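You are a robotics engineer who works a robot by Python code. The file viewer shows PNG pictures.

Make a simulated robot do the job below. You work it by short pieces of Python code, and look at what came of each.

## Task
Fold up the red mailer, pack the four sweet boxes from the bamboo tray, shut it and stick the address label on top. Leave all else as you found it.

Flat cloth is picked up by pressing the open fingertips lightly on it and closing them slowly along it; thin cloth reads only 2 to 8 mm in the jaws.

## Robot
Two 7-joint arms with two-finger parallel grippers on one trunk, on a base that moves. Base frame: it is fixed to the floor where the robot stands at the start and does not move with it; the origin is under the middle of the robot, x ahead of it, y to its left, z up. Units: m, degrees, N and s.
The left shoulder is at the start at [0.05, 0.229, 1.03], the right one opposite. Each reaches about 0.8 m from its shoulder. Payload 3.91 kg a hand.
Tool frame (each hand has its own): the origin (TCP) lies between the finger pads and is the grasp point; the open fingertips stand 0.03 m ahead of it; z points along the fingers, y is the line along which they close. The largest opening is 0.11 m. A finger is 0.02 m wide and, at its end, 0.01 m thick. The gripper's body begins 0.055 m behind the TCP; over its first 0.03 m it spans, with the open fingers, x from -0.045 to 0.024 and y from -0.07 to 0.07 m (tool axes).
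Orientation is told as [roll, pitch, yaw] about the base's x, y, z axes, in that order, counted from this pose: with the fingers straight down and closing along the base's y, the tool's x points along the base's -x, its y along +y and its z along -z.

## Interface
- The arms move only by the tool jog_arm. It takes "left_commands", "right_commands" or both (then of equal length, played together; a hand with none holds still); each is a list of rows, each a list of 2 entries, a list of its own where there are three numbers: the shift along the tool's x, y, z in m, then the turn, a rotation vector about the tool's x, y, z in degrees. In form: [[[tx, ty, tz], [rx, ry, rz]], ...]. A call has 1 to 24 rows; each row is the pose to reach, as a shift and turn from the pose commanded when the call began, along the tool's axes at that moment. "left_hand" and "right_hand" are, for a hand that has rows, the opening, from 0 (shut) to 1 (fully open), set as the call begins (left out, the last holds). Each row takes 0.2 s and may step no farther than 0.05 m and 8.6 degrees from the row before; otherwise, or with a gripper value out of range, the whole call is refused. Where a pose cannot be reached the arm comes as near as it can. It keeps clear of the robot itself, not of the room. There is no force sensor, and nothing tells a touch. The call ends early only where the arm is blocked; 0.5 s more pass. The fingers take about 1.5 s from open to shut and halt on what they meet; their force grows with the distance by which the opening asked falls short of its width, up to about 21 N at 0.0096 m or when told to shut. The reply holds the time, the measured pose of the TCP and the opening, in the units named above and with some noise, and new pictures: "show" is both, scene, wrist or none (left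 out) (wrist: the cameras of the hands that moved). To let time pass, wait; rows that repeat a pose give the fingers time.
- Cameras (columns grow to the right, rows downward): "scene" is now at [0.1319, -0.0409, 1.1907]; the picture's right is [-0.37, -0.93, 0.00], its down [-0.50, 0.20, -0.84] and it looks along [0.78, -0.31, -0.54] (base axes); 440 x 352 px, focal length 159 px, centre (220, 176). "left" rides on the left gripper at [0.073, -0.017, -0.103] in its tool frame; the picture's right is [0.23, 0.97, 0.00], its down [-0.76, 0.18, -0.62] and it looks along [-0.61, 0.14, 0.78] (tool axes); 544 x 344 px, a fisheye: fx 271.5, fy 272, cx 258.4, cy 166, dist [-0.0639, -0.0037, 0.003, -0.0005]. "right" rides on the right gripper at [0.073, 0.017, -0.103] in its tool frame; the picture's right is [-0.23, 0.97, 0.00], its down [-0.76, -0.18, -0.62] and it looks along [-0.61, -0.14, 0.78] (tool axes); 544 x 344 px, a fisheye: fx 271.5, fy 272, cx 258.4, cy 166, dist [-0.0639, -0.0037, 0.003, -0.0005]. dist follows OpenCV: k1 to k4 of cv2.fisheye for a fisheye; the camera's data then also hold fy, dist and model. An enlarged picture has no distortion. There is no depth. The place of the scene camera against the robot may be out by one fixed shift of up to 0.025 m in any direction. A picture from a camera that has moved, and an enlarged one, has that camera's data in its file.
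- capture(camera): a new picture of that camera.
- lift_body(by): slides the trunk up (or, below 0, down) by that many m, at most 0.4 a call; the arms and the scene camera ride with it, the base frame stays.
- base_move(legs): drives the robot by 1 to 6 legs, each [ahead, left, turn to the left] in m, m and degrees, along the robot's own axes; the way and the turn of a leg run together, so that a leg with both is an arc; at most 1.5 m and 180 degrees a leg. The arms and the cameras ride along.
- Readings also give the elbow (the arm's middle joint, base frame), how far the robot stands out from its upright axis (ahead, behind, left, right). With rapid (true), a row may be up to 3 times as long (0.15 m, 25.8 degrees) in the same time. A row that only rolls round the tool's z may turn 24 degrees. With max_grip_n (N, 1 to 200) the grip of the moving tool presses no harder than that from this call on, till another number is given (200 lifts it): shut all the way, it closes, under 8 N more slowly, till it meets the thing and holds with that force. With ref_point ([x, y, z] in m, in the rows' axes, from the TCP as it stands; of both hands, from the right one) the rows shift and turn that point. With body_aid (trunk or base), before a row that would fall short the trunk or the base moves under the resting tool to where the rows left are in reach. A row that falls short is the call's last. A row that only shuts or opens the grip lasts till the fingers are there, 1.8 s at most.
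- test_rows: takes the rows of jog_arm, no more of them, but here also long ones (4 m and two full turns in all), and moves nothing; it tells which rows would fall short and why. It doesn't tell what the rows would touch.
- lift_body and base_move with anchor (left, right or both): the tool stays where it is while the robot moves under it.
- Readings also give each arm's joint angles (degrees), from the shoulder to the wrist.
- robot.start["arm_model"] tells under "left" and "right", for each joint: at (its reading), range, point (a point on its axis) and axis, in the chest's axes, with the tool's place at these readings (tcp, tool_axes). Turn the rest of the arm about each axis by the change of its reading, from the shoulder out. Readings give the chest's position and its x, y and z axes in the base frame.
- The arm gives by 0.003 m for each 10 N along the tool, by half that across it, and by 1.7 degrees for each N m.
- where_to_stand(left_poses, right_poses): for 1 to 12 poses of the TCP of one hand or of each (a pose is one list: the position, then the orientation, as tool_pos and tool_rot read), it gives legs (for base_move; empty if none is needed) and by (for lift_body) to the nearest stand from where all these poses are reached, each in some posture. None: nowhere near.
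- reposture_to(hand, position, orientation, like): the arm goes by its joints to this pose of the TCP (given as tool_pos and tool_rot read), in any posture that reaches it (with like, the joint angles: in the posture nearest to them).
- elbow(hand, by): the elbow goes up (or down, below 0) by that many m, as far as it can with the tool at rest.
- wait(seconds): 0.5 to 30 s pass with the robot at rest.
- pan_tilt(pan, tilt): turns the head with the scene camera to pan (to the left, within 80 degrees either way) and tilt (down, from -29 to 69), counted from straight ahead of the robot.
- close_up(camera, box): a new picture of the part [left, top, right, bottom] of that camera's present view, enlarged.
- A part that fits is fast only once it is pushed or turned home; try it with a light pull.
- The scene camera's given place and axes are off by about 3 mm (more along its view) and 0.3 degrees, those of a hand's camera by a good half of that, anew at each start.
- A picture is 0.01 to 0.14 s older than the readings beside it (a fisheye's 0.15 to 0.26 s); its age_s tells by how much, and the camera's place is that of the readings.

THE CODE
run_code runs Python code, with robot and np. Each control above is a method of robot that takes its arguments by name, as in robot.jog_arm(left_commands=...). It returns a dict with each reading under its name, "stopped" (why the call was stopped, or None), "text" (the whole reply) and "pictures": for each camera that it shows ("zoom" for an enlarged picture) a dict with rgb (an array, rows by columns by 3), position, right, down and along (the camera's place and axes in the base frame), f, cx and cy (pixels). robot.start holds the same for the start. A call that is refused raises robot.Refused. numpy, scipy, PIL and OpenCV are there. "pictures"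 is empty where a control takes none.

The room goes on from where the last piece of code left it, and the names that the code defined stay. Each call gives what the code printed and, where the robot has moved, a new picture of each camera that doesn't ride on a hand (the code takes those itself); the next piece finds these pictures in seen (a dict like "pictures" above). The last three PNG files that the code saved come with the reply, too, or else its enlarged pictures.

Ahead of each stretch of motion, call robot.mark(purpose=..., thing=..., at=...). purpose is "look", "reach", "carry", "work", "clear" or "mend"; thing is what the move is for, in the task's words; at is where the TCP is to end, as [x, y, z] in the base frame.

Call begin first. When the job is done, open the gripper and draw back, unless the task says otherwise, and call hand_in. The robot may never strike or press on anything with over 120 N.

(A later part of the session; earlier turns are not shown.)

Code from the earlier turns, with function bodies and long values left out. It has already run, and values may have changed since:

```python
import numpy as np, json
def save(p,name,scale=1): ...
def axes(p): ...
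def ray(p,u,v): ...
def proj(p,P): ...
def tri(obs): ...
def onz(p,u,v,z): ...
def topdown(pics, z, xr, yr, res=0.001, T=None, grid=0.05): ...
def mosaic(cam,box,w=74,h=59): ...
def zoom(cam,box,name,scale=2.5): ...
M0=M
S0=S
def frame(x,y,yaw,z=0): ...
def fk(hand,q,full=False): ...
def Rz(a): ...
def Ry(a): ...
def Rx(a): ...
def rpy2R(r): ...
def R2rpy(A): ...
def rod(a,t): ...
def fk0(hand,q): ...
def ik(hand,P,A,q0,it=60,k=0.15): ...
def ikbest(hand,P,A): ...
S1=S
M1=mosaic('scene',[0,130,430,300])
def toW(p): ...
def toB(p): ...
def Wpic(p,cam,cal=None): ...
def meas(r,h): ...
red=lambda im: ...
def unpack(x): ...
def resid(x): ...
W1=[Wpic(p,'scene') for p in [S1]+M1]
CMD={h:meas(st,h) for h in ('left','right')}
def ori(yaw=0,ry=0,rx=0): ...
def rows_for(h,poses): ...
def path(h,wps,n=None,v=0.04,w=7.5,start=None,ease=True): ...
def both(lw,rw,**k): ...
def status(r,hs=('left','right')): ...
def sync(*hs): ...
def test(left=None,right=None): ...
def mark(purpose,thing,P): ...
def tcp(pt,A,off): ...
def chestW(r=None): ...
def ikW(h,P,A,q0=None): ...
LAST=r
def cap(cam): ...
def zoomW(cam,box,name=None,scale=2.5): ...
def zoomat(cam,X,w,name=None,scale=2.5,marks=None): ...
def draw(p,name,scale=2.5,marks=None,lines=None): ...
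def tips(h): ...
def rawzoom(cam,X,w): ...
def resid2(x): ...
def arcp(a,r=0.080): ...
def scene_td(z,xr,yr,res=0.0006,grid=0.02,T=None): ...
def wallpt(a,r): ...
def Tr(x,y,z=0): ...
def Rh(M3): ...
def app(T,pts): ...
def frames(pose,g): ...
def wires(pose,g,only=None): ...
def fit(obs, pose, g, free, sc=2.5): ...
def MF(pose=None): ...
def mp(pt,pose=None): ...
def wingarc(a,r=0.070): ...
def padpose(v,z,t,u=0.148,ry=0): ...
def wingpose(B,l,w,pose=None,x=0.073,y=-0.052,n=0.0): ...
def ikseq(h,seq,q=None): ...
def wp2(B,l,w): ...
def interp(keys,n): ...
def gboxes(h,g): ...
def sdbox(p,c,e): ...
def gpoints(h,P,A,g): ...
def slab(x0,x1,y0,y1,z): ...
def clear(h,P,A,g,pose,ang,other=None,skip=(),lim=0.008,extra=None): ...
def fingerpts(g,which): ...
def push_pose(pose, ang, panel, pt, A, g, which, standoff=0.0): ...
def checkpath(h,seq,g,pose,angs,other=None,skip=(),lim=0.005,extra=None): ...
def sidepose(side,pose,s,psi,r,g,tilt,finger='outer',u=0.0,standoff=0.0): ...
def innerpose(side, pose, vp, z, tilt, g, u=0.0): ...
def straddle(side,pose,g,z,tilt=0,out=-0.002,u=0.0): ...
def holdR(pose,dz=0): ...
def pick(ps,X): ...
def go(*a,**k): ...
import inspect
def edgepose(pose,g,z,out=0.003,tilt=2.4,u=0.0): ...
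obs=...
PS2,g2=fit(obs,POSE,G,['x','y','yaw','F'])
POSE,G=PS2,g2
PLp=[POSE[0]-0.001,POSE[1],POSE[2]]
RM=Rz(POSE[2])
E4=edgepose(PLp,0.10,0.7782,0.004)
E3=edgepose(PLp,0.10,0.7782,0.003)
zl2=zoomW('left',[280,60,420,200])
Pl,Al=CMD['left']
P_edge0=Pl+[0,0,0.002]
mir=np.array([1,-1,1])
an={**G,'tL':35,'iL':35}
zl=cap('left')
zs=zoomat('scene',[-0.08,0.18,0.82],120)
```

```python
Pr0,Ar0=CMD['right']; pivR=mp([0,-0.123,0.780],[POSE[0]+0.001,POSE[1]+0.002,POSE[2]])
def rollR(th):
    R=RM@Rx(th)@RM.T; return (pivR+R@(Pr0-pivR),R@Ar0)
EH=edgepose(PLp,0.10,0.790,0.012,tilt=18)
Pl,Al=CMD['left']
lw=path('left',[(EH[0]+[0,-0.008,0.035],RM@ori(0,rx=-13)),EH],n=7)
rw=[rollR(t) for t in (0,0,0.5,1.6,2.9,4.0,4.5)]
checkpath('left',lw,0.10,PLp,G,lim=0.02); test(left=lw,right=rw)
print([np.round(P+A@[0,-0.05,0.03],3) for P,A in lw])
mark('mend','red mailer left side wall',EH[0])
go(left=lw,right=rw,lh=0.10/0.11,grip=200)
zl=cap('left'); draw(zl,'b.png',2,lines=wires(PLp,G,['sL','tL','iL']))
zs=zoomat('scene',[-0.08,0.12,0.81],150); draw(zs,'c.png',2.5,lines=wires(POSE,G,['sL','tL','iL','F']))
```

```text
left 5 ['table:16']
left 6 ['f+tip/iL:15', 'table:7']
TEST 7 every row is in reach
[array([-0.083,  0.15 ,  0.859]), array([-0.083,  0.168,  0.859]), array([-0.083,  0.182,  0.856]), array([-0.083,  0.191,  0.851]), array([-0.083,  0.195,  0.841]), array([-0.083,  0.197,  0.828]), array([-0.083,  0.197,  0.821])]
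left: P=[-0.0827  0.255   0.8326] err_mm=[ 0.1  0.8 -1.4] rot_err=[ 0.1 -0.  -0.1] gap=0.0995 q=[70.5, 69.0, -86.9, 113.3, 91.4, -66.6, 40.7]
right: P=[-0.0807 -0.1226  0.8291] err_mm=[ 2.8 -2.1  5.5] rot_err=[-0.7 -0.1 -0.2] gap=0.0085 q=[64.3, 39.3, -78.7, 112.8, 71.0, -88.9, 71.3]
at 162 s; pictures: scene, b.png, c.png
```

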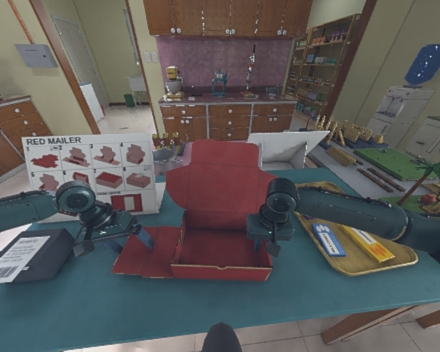

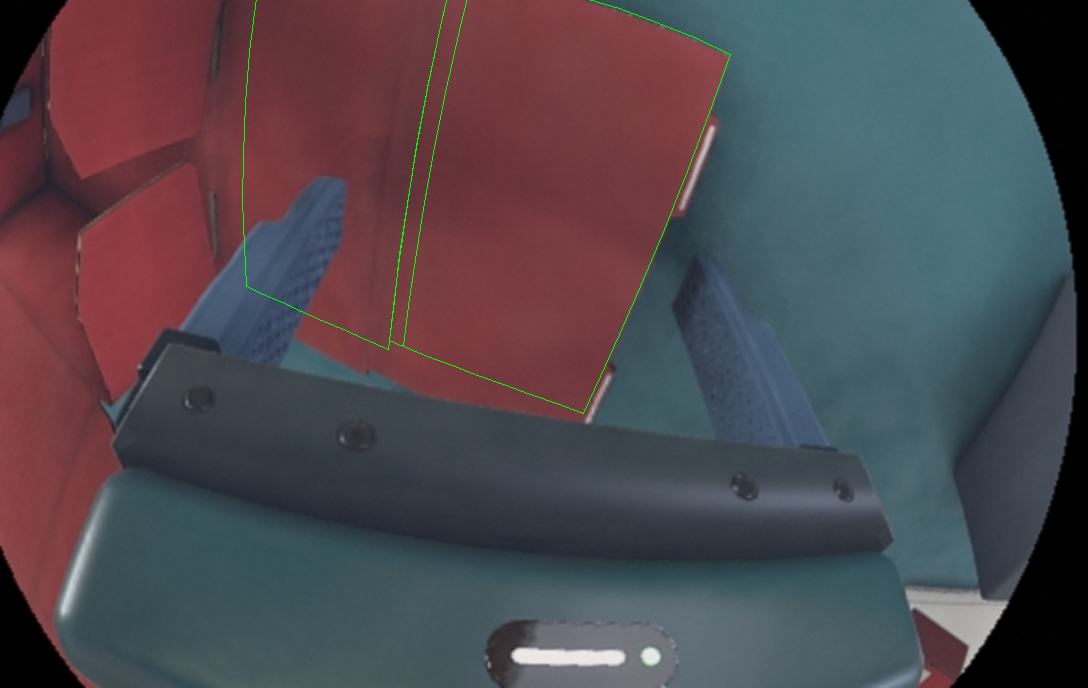

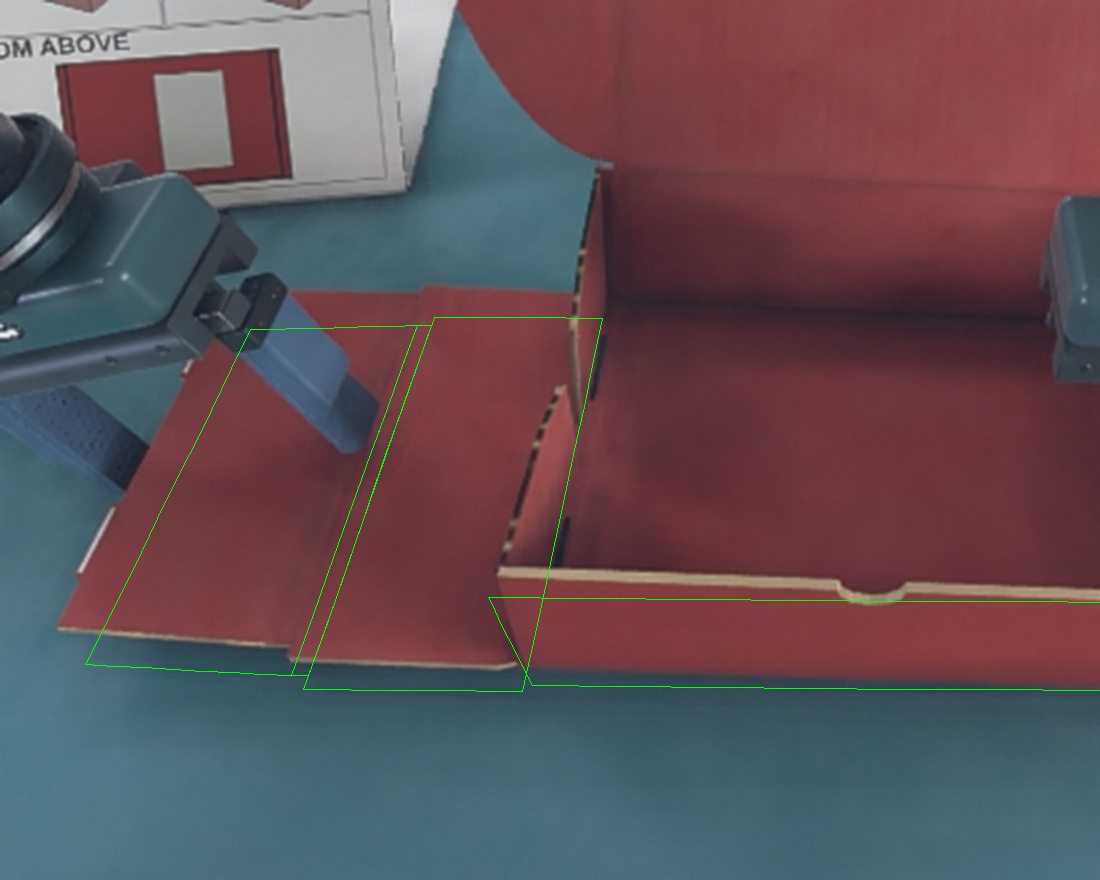

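```python
print(tri([(zs,60/2.5,628/2.5),(zl,728/2,54/2)]))
print(tri([(zs,425/2.5,286/2.5),(zl,367/2,373/2)]))
print(tri([(zs,78/2.5,573/2.5),(zl,716/2,122/2)]), tri([(zs,112/2.5,505/2.5),(zl,683/2,212/2)]))
print(np.round(tips('left'),4))
```

```text
(array([-0.1537,  0.2771,  0.8137]), [0.0003, 0.0003])
(array([-0.0031,  0.1958,  0.8005]), [0.0024, 0.0024])
(array([-0.1372,  0.279 ,  0.817 ]), [0.0009, 0.0009]) (array([-0.113 ,  0.2795,  0.8167]), [0.0015, 0.0015])
[[-0.0923  0.2932  0.7888]
 [-0.0922  0.3027  0.7857]
 [-0.0723  0.293   0.7888]
 [-0.0722  0.3025  0.7857]
 [-0.0932  0.1985  0.8193]
 [-0.0933  0.189   0.8224]
 [-0.0732  0.1983  0.8193]
 [-0.0733  0.1888  0.8224]]
at 162 s; pictures: none, as the robot has not moved
```

```python
pivL=mp([0,-0.123,0.780],PLp)
def edge_on_pad(th,psi,tilt,g,d=0.018,push=0.0):
    X=app(frames(PLp,{'tL':psi/2,'iL':psi/2})['iL'],[(0,0.075,-0.0014)])[0]
    R=RM@Rx(th)@RM.T; X=pivL+R@(X-pivL); A=RM@ori(0,rx=-tilt)
    return (tcp(X+RM@[0,-push,0],A,[0,g/2,0.03-d]),A)
print(app(frames(PLp,{'tL':3,'iL':3})['iL'],[(0,0.075)]), edge_on_pad(3.6,6,18,0.0,0.03)[0])
cfg=[(3.6,6,18,0.022,-0.005),(3.6,6,18,0.022,-0.001),(3.6,8,18,0.021,0.001),(3.3,15,17,0.020,0.001),(2.5,27,15,0.019,0.001),(1.5,40,12,0.018,0.001),(0.6,53,9,0.018,0.001),(0,65,6,0.018,0),(0,73,4,0.018,0),(0,76,3,0.018,0)]
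lw=[edge_on_pad(t,p,ti,0.076,d,pu) for t,p,ti,d,pu in cfg]
rw=[rollR(c[0]*4.5/3.6) for c in cfg]
print(np.array([x[0] for x in lw]),CMD['left'][0])
checkpath('left',lw,0.076,PLp,[{**G,'tL':c[1]/2,'iL':c[1]/2} for c in cfg],skip=('iL',),lim=0.015)
test(left=lw,right=rw)
```

```text
[[-0.0827  0.2776  0.7897]] [-0.0827  0.2764  0.8137]
[[-0.0829  0.2477  0.8331]
 [-0.0829  0.2437  0.8331]
 [-0.0829  0.2416  0.8367]
 [-0.0829  0.2395  0.8443]
 [-0.083   0.2335  0.8536]
 [-0.083   0.2238  0.8607]
 [-0.0831  0.2112  0.8652]
 [-0.0832  0.1984  0.8683]
 [-0.0833  0.1879  0.8713]
 [-0.0833  0.1838  0.8719]] [-0.0828  0.2542  0.834 ]
left 0 ['table:10']
left 1 ['table:10']
left 2 ['table:13']
TEST 10 every row is in reach
at 162 s; pictures: scene
```

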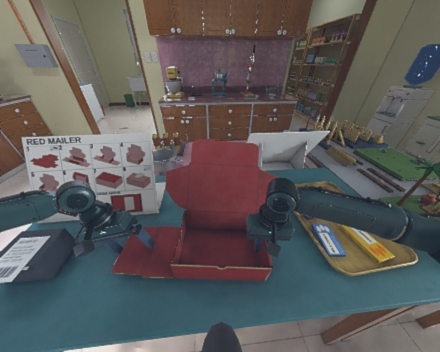

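```python
mark('work','red mailer left side wall',lw[-1][0])
go(left=lw,right=rw,lh=0.076/0.11)
an={**G,'tL':38,'iL':38}
zl=cap('left'); draw(zl,'b.png',2,lines=wires(PLp,an,['sL','tL','iL']))
zs=zoomat('scene',[-0.08,0.12,0.82],150); draw(zs,'c.png',2.5,lines=wires(POSE,an,['sL','tL','iL','F']))
```

```text
left: P=[-0.0825  0.1839  0.8712] err_mm=[ 0.8  0.1 -0.7] rot_err=[-0.3 -0.1  0.1] gap=0.076 q=[80.6, 52.6, -89.7, 118.2, 83.0, -83.5, 65.4]
right: P=[-0.0821 -0.1207  0.8288] err_mm=[ 1.3 -3.6  5.8] rot_err=[-0.1 -0.1 -0.3] gap=0.0085 q=[65.7, 36.6, -80.0, 111.9, 70.2, -92.8, 73.3]
at 164 s; pictures: scene, b.png, c.png
```

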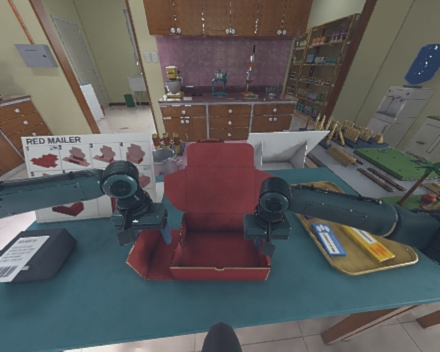

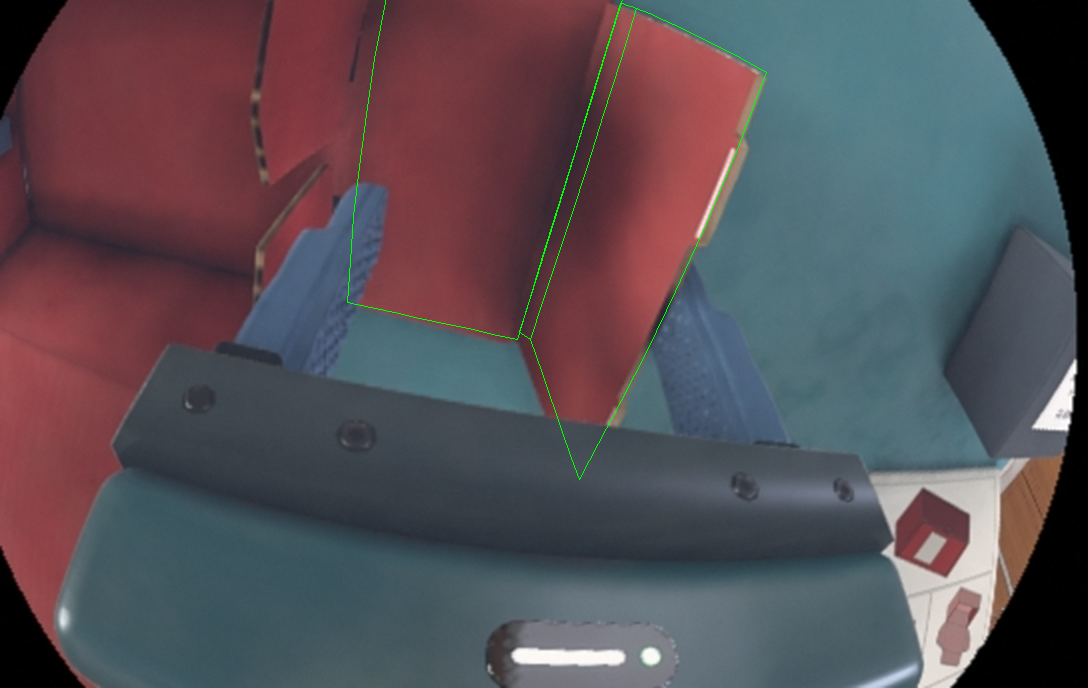

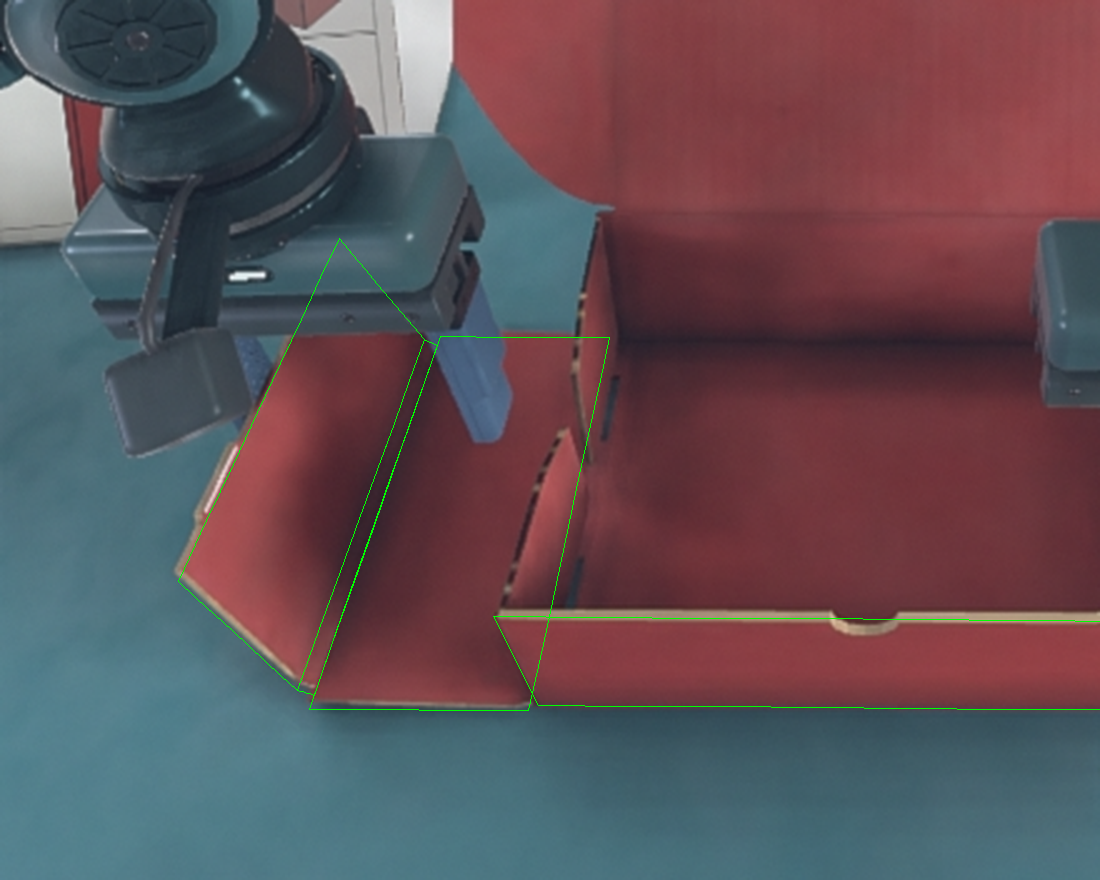

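```python
gS=0.036; PLp=[POSE[0]+0.0005,POSE[1]-0.0005,POSE[2]]
Pl,Al=CMD['left']
cfg=[(0,92,0.057,2.4),(9,91,0.056,3),(22,90,0.056,4),(38,89,0.056,5),(54,89,0.055,8),(68,91,0.054,11),(77,94,0.054,13),(80,95,0.054,14)]
s0=sidepose('L',PLp,*cfg[0][:3],gS,cfg[0][3])
seq=[(Pl+(s0[0]-Pl)*k,Al) for k in (0.3,0.7)]+[sidepose('L',PLp,s,p,r,gS,t) for s,p,r,t in cfg]
angs=[{**G,'sL':s,'tL':p/2,'iL':p/2} for s,p,r,t in [(0,82,0,0),(0,88,0,0)]+cfg]
print(np.array([x[0] for x in seq]))
checkpath('left',seq,gS,PLp,angs,(*meas(LAST,'right'),0.009),skip=('iL',),lim=0.012); test(left=seq)
e1=sidepose('L',PLp,91,90,0.055,0.0,12)
ip=[innerpose('L',PLp,0.060,0.8665,t,0) for t in (5,-2,-7)]
gO=0.080
op=[innerpose('L',PLp,0.060,0.866,-7,gi) for gi in np.linspace(0,gO,8)[1:]]+[innerpose('L',PLp,0.060,z,t,gO) for z,t in ((0.860,-3),(0.852,1),(0.845,3))]
an={**G,'sL':90,'tL':45,'iL':45}
checkpath('left',[e1]+ip+op,[0]*4+list(np.linspace(0,gO,8)[1:])+[gO]*3,PLp,an,(*meas(LAST,'right'),0.009),skip=('iL',),lim=0.015)
```

```text
[[-0.0828  0.1836  0.8725]
 [-0.0822  0.1834  0.8733]
 [-0.0818  0.1832  0.8739]
 [-0.0819  0.174   0.8856]
 [-0.082   0.1572  0.9011]
 [-0.0821  0.132   0.9142]
 [-0.0823  0.1053  0.9191]
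 [-0.0825  0.0815  0.9152]
 [-0.0826  0.0665  0.9079]
 [-0.0826  0.0621  0.905 ]]
TEST 10 every row is in reach
left 6 ['f+tip/tL:13']
left 7 ['f+tip/sL:12', 'f+tip/tL:7']
left 8 ['f+tip/sL:12', 'f+tip/tL:7']
left 9 ['f+tip/tL:15']
at 164 s; pictures: scene
```

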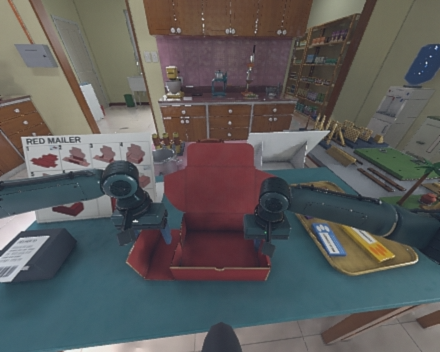

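```python
mark('work','red mailer left side wall',seq[-1][0])
go(left=seq,lh=gS/0.11,quiet=True)
go(left=[e1],lh=0)
zs=zoomat('scene',[-0.08,0.06,0.85],120); draw(zs,'a.png',2.5,lines=wires(POSE,an,['sL','tL','iL']))
zl=cap('left'); draw(zl,'b.png',2,lines=wires(PLp,an,['sL','tL','iL']))
```

```text
left: P=[-0.0835  0.061   0.896 ] err_mm=[-0.8 -0.2  0.2] rot_err=[ 0.1 -0.1 -0.1] gap=0.0 q=[80.7, 35.6, -86.0, 113.9, 85.1, -80.0, 77.2]
at 168 s; pictures: scene, a.png, b.png
```

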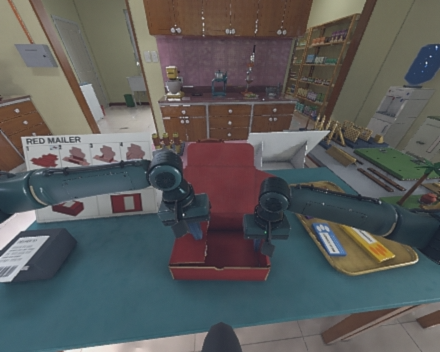

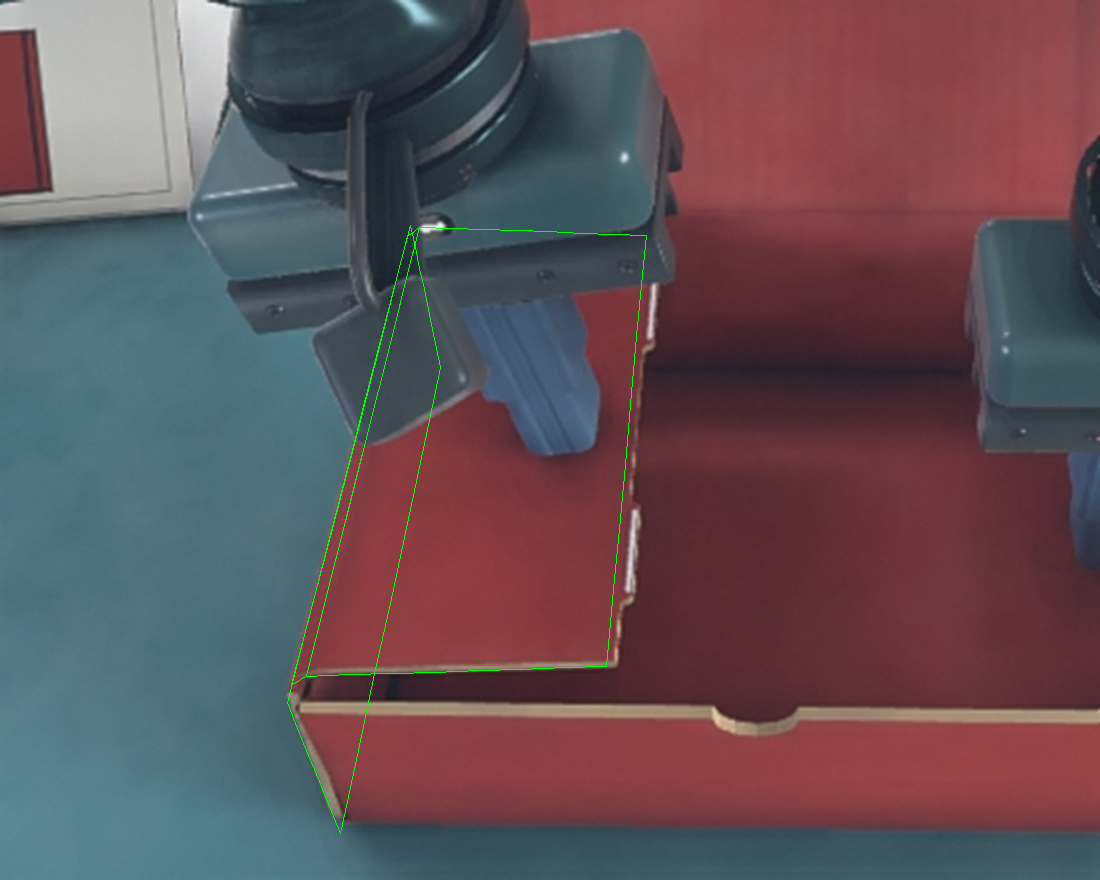

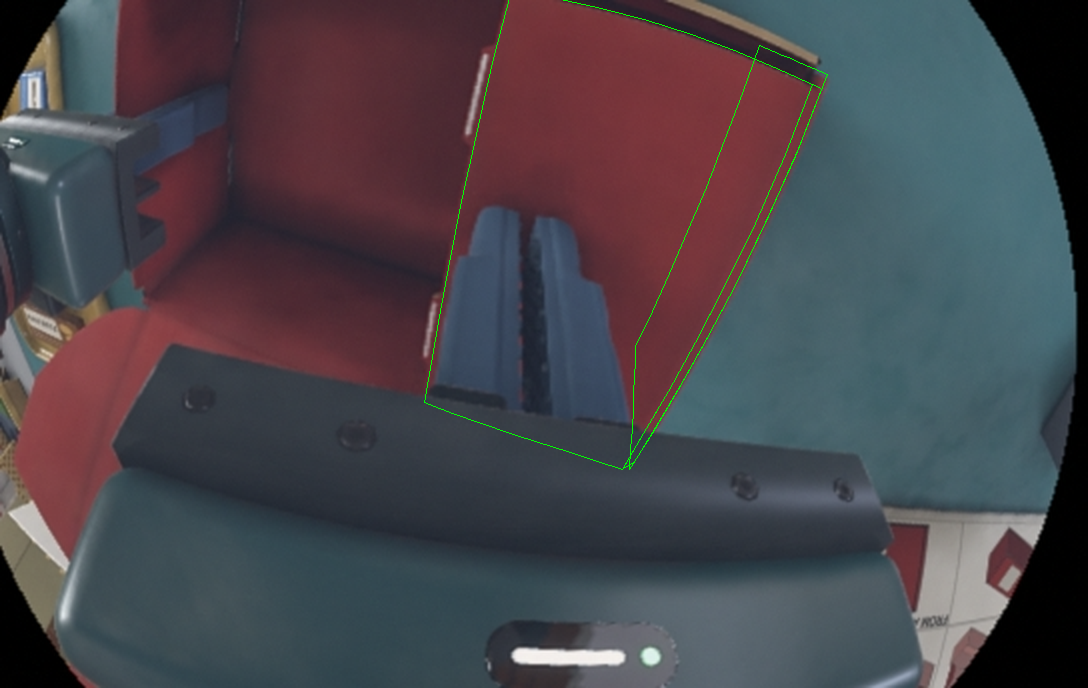

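```python
mark('work','red mailer left side wall',straddle('L',PLp,0.0095,0.802)[0])
go(left=ip,quiet=True)
go(left=op,lh=gO/0.11)
an={**G,'sL':90,'tL':56,'iL':56}
zs=zoomat('scene',[-0.08,0.08,0.84],120); draw(zs,'a.png',2.5,lines=wires(POSE,an,['sL','tL','iL']))
zl=cap('left'); draw(zl,'b.png',2,lines=wires(PLp,an,['sL','tL','iL']))
```

```text
left: P=[-0.0813  0.0962  0.8754] err_mm=[ 1.  -1.4  2.5] rot_err=[-0.8  0.1 -0.4] gap=0.0805 q=[81.5, 37.2, -90.0, 113.8, 82.8, -84.4, 76.0]
at 171 s; pictures: scene, a.png, b.png
```

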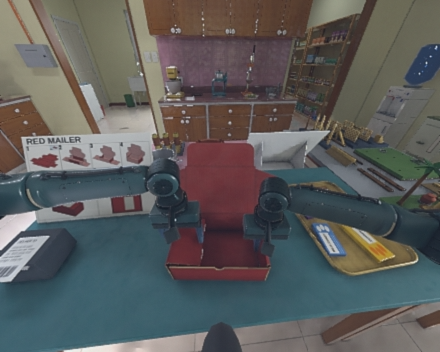

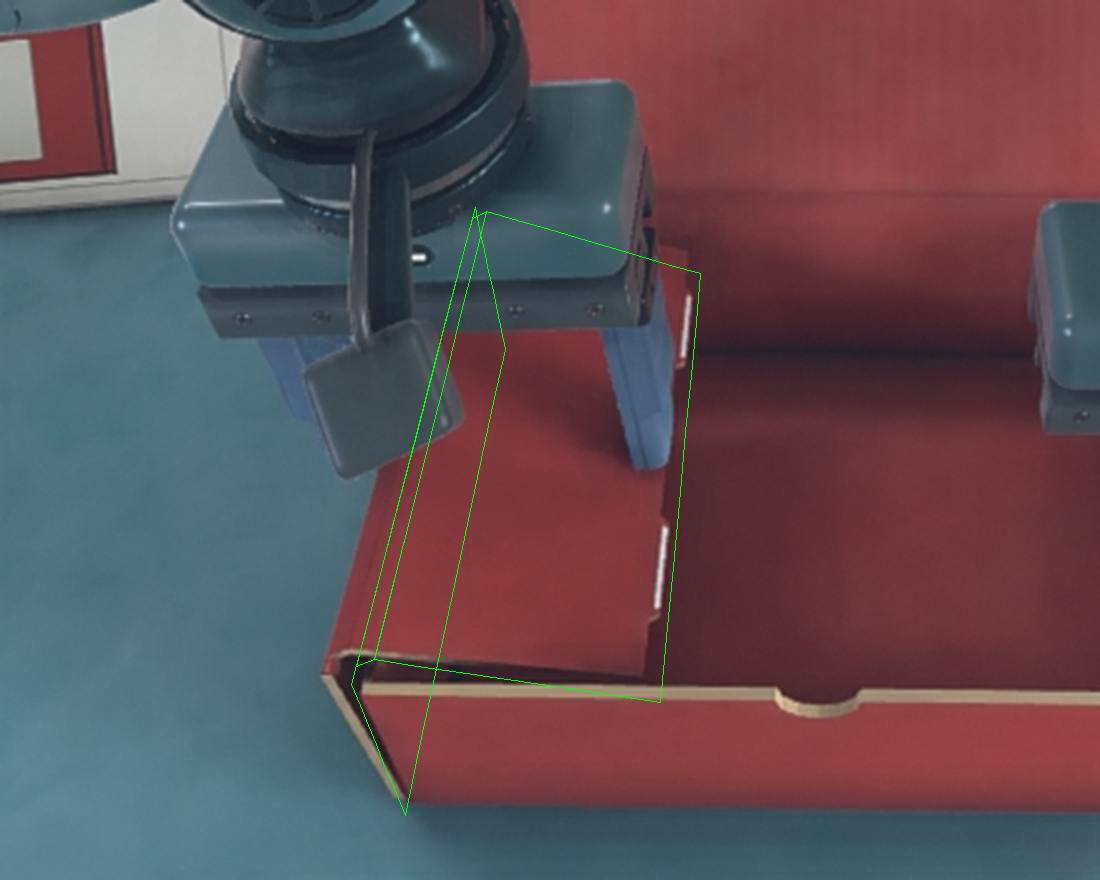

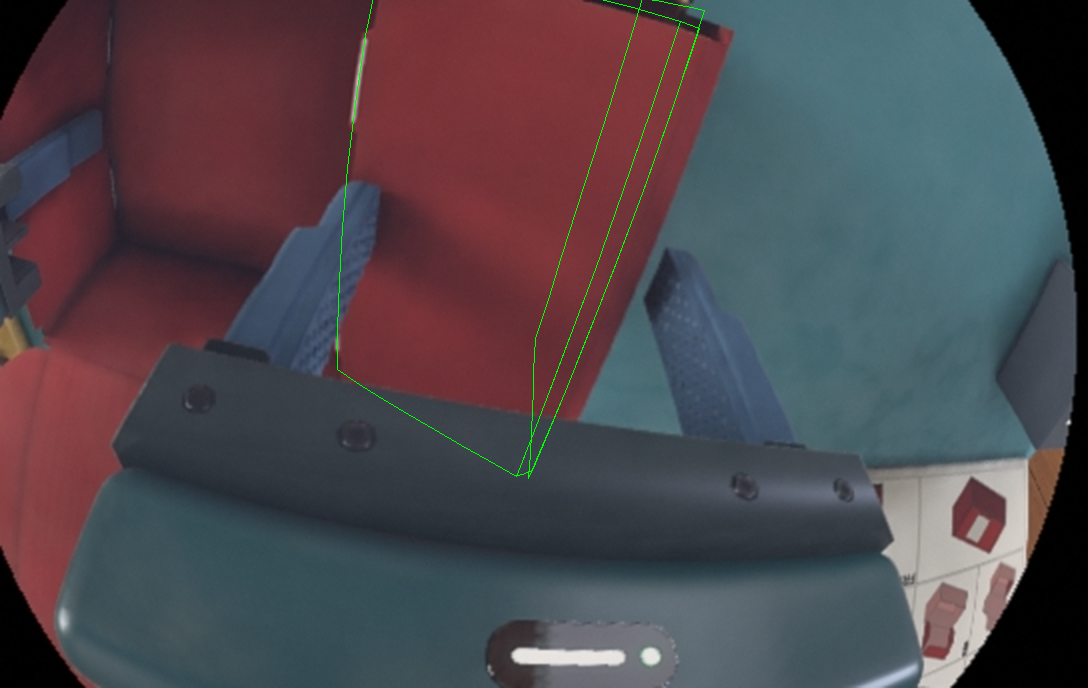

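```python
go(left=[straddle('L',PLp,0.054,z,t) for z,t in ((0.842,2),(0.840,1),(0.833,0),(0.826,0))],lh=0.054/0.11)
go(left=[straddle('L',PLp,gi,z) for gi,z in ((0.046,0.821),(0.037,0.815),(0.030,0.809),(0.030,0.804))],lh=0.030/0.11)
an={**G,'sL':90,'tL':80,'iL':80}
zs=zoomat('scene',[-0.08,0.08,0.83],110); draw(zs,'a.png',2.5,lines=wires(POSE,an,['sL','tL','iL']))
zl=cap('left'); draw(zl,'b.png',2)
```

```text
left: P=[-0.0818  0.0921  0.857 ] err_mm=[0.6 1.1 1. ] rot_err=[ 0.1 -0.  -0. ] gap=0.0545 q=[80.7, 33.8, -92.3, 111.9, 80.1, -86.1, 78.3]
left: P=[-0.0815  0.1037  0.8364] err_mm=[0.9 0.7 2.4] rot_err=[ 0.1  0.2 -0. ] gap=0.031 q=[81.0, 35.7, -95.4, 112.0, 79.4, -83.0, 76.9]
at 174 s; pictures: scene, a.png, b.png
```

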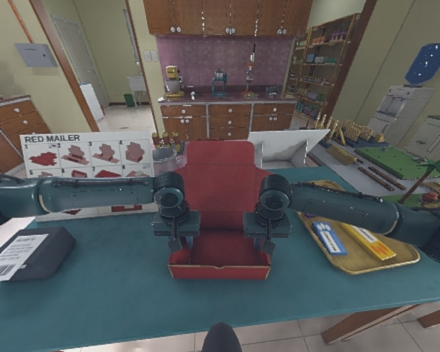

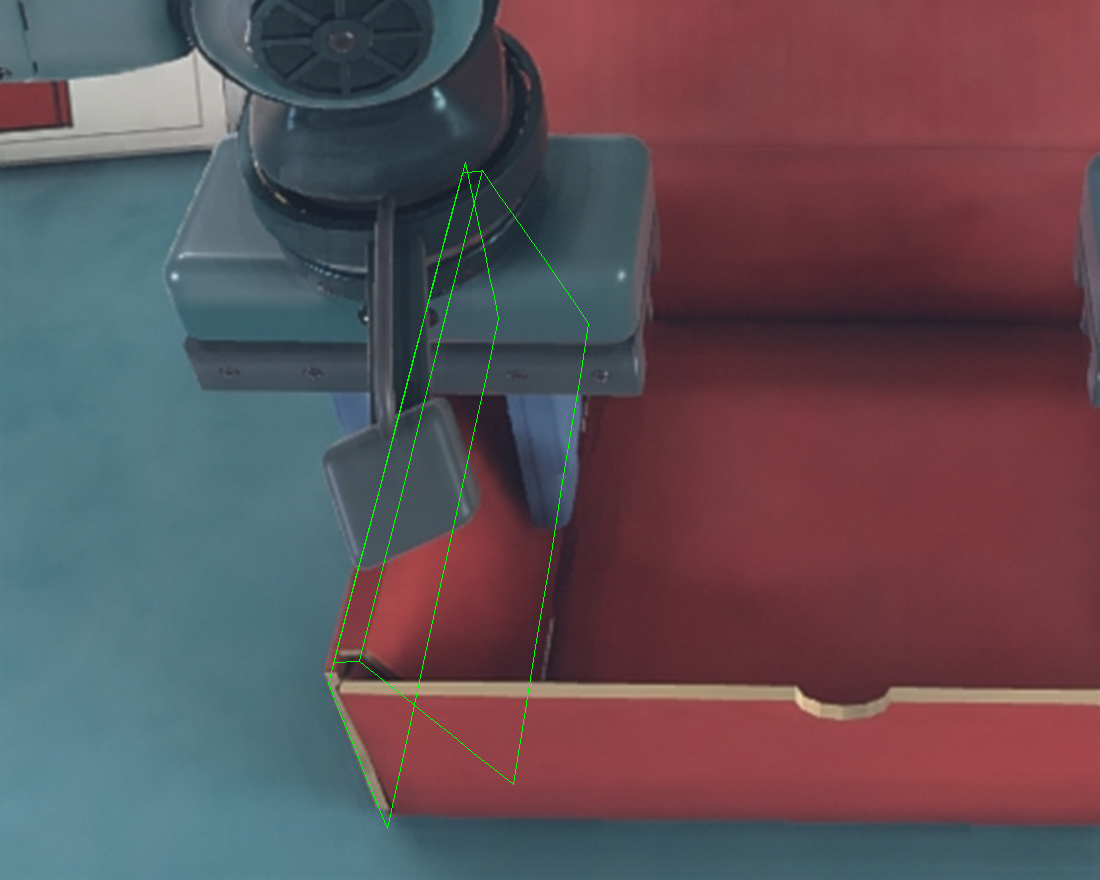

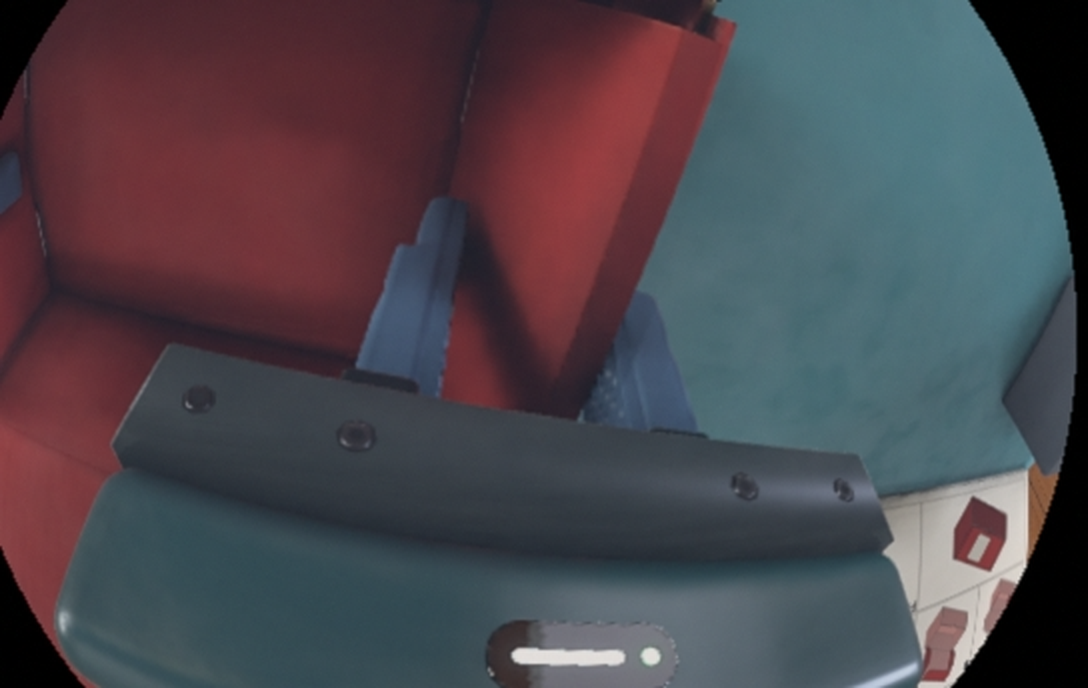

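```python
go(left=[straddle('L',PLp,gi,0.802) for gi in (0.022,0.014,0.0095,0.0095)],lh=0)
zs=zoomat('scene',[-0.08,0.09,0.82],80); draw(zs,'a.png',2.5)
zl=zoomW('left',[160,0,360,200]); draw(zl,'b.png',2)
zr=cap('right'); draw(zr,'c.png',2)
```

```text
left: P=[-0.0823  0.115   0.8342] err_mm=[-0.   1.7  2.2] rot_err=[-0.2  0.   0.1] gap=0.0089 q=[80.7, 37.7, -95.5, 112.8, 78.9, -82.5, 75.8]
at 175 s; pictures: scene, a.png, b.png, c.png
```

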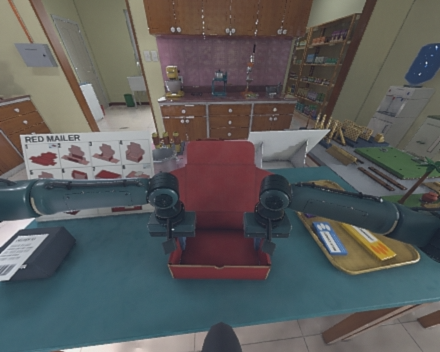

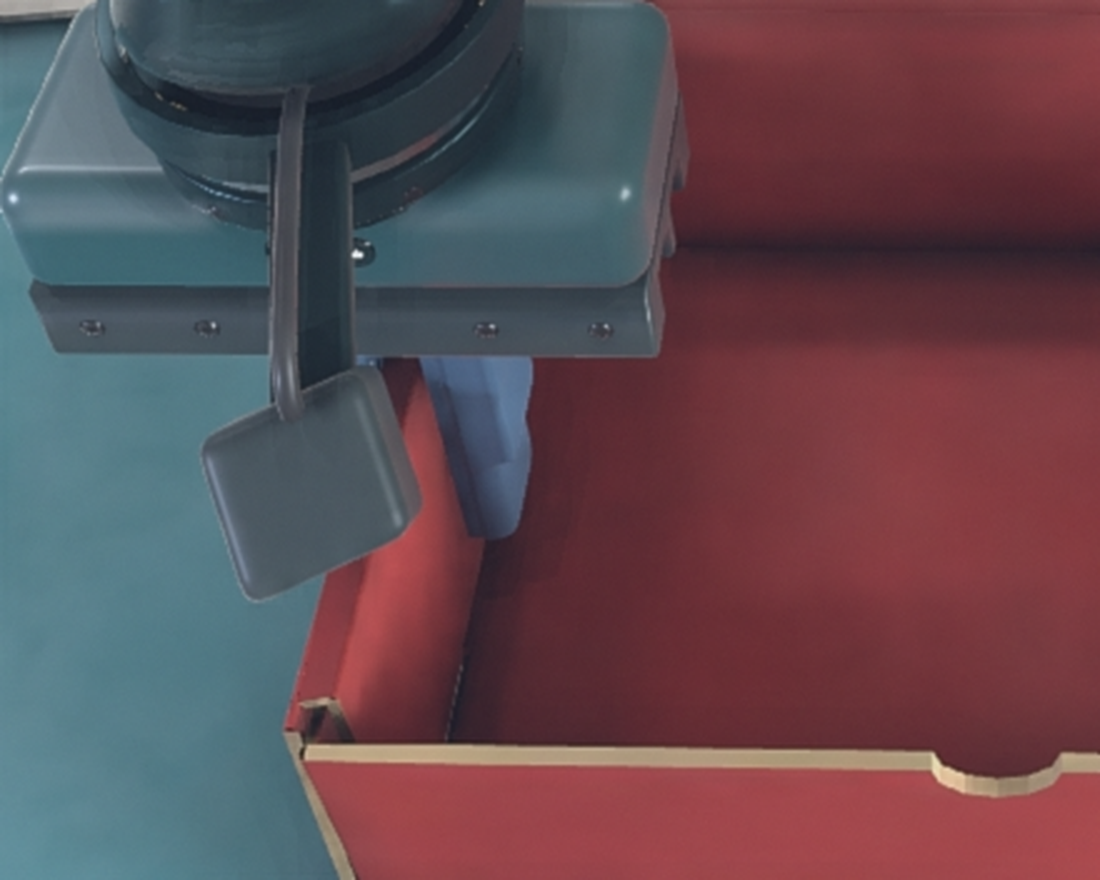

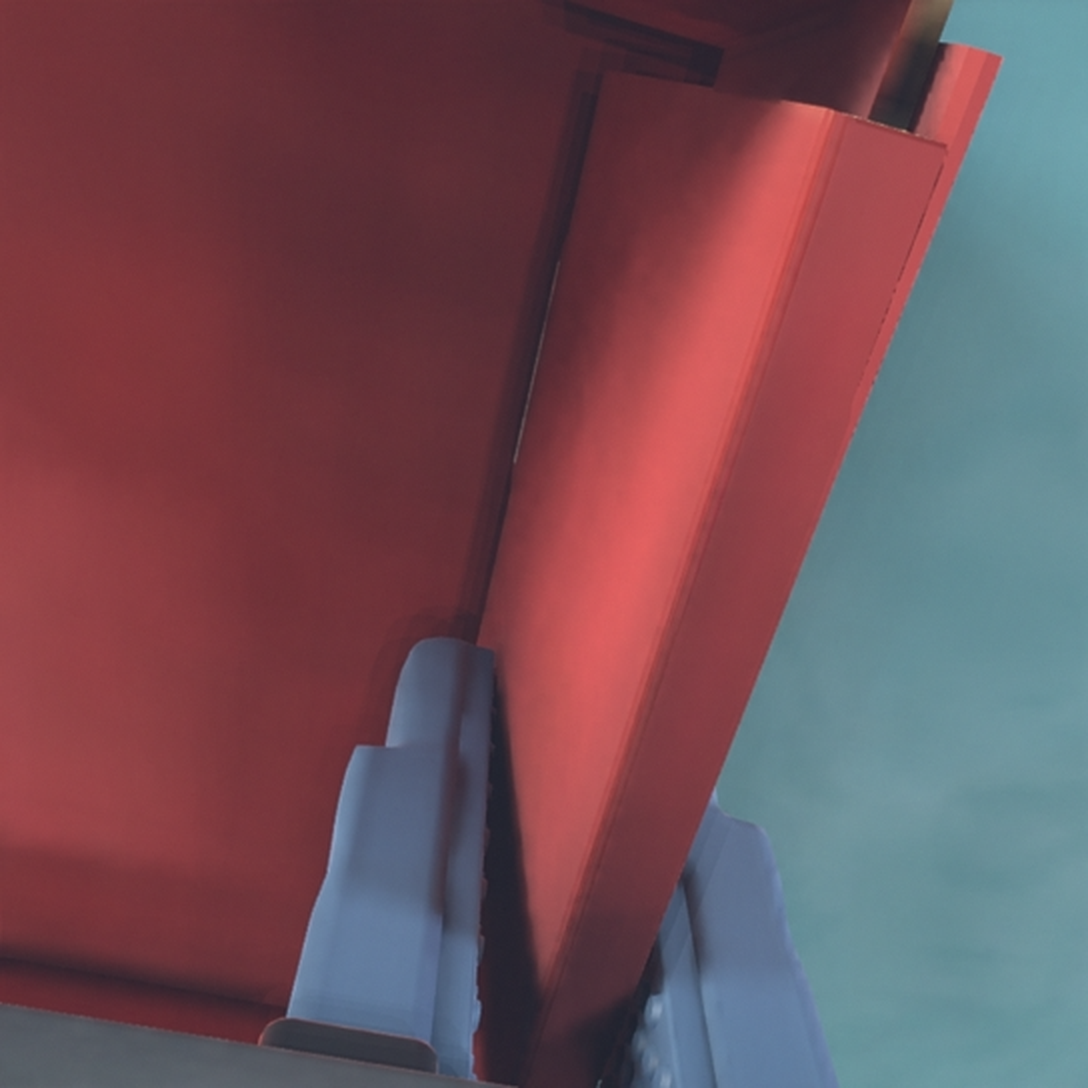

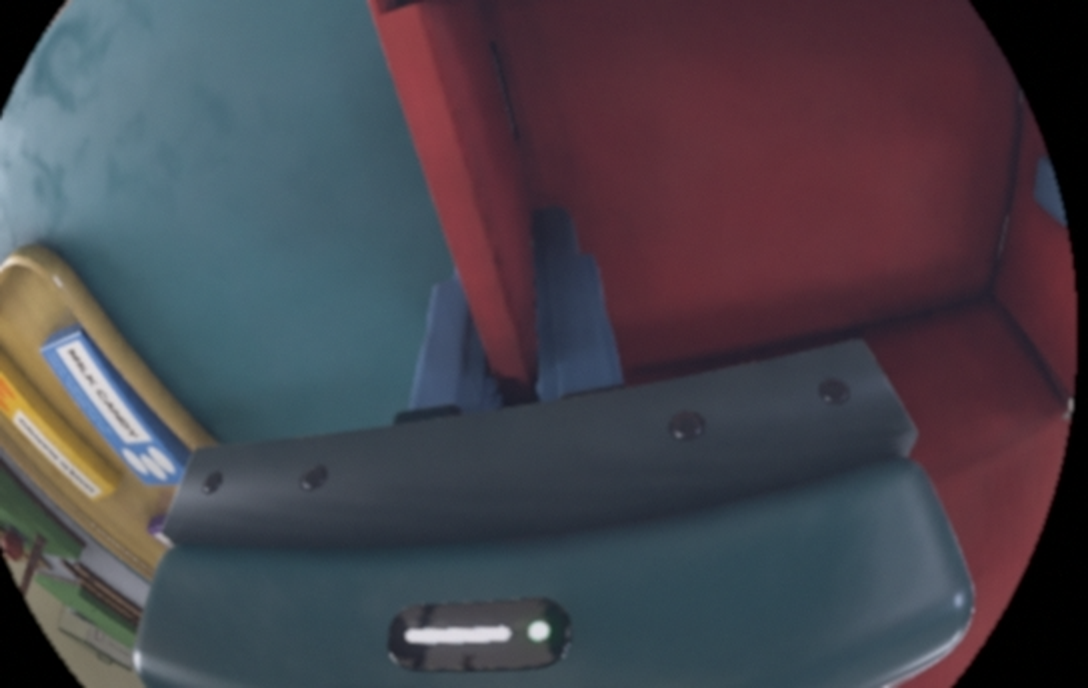

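```python
print(type(M0),len(M0),type(M1),len(M1),type(S0),type(S1),type(W1))
print([ (np.round(p['position'],3),p['f']) for p in (S0,S1,M0[0],M1[0])])
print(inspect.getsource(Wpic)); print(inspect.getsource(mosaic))
zt=zoomat('scene',[0.05,-0.43,0.80],140); draw(zt,'c.png',2.5)
```

```text
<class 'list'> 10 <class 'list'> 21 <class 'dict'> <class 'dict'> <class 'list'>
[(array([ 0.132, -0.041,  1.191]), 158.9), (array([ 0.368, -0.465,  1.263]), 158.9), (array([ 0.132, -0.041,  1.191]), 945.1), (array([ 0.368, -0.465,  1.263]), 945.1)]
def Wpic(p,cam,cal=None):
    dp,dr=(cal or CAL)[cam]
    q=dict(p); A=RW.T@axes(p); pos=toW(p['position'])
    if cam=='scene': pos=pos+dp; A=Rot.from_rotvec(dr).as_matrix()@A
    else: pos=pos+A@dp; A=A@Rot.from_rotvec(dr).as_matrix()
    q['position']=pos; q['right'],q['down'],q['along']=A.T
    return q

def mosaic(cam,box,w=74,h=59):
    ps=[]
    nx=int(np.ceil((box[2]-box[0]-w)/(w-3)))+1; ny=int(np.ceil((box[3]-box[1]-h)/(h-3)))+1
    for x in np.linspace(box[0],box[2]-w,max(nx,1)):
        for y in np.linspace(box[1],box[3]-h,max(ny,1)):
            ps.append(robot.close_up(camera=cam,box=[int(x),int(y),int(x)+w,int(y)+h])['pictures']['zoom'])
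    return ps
at 175 s; pictures: c.png
```

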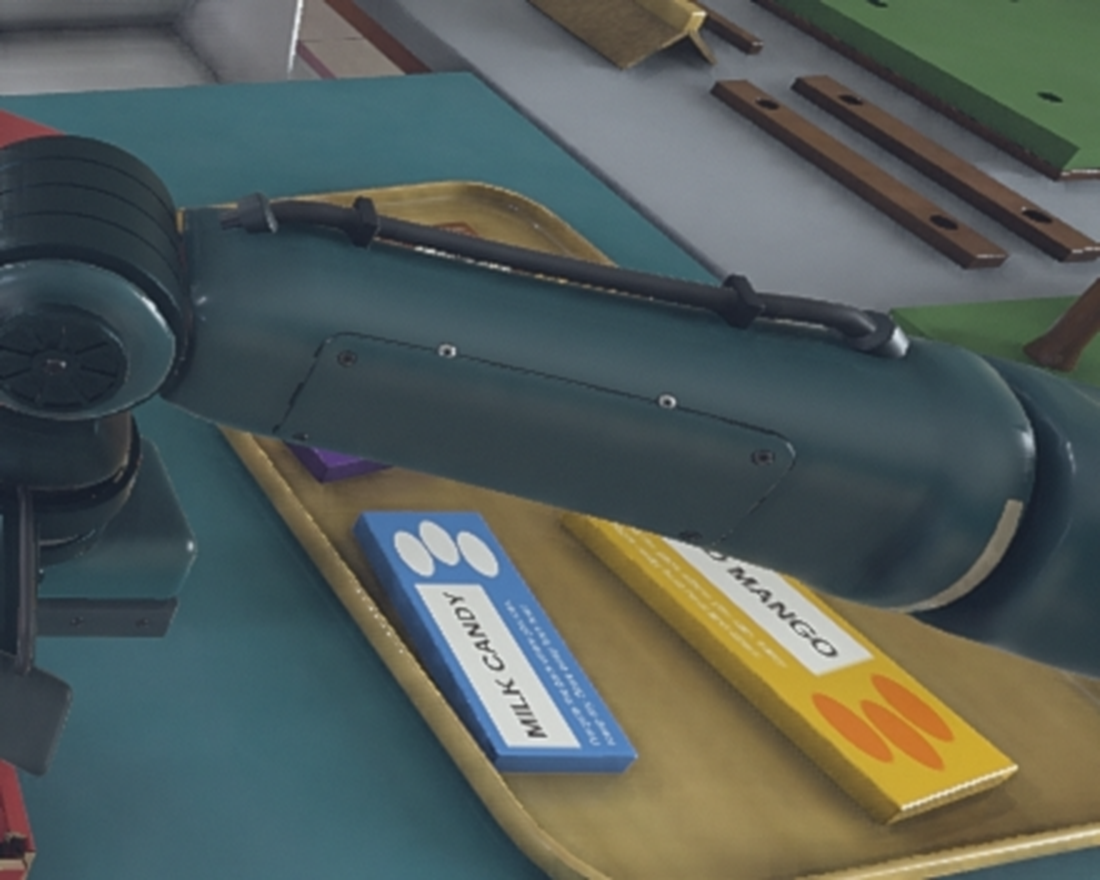

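```python
W0=[Wpic(p,'scene') for p in [S0]+M0]; W1b=[Wpic(p,'scene') for p in [S1]+M1]
for nm,ps in (('a.png',W0),('b.png',W1b)):
    topdown(ps,0.802,(-0.18,0.32),(-0.66,-0.24),res=0.0005,grid=0.05).save(nm)
topdown([cap('scene'),zt],0.802,(-0.18,0.32),(-0.66,-0.24),res=0.0005,grid=0.05).save('c.png')
print(W0[0]['position'],W1b[0]['position'],zt['position'])
```

```text
[-0.7165  0.2976  1.1764] [-0.3388 -0.0068  1.2485] [-0.3398 -0.0056  1.2491]
at 175 s; pictures: a.png, b.png, c.png
```

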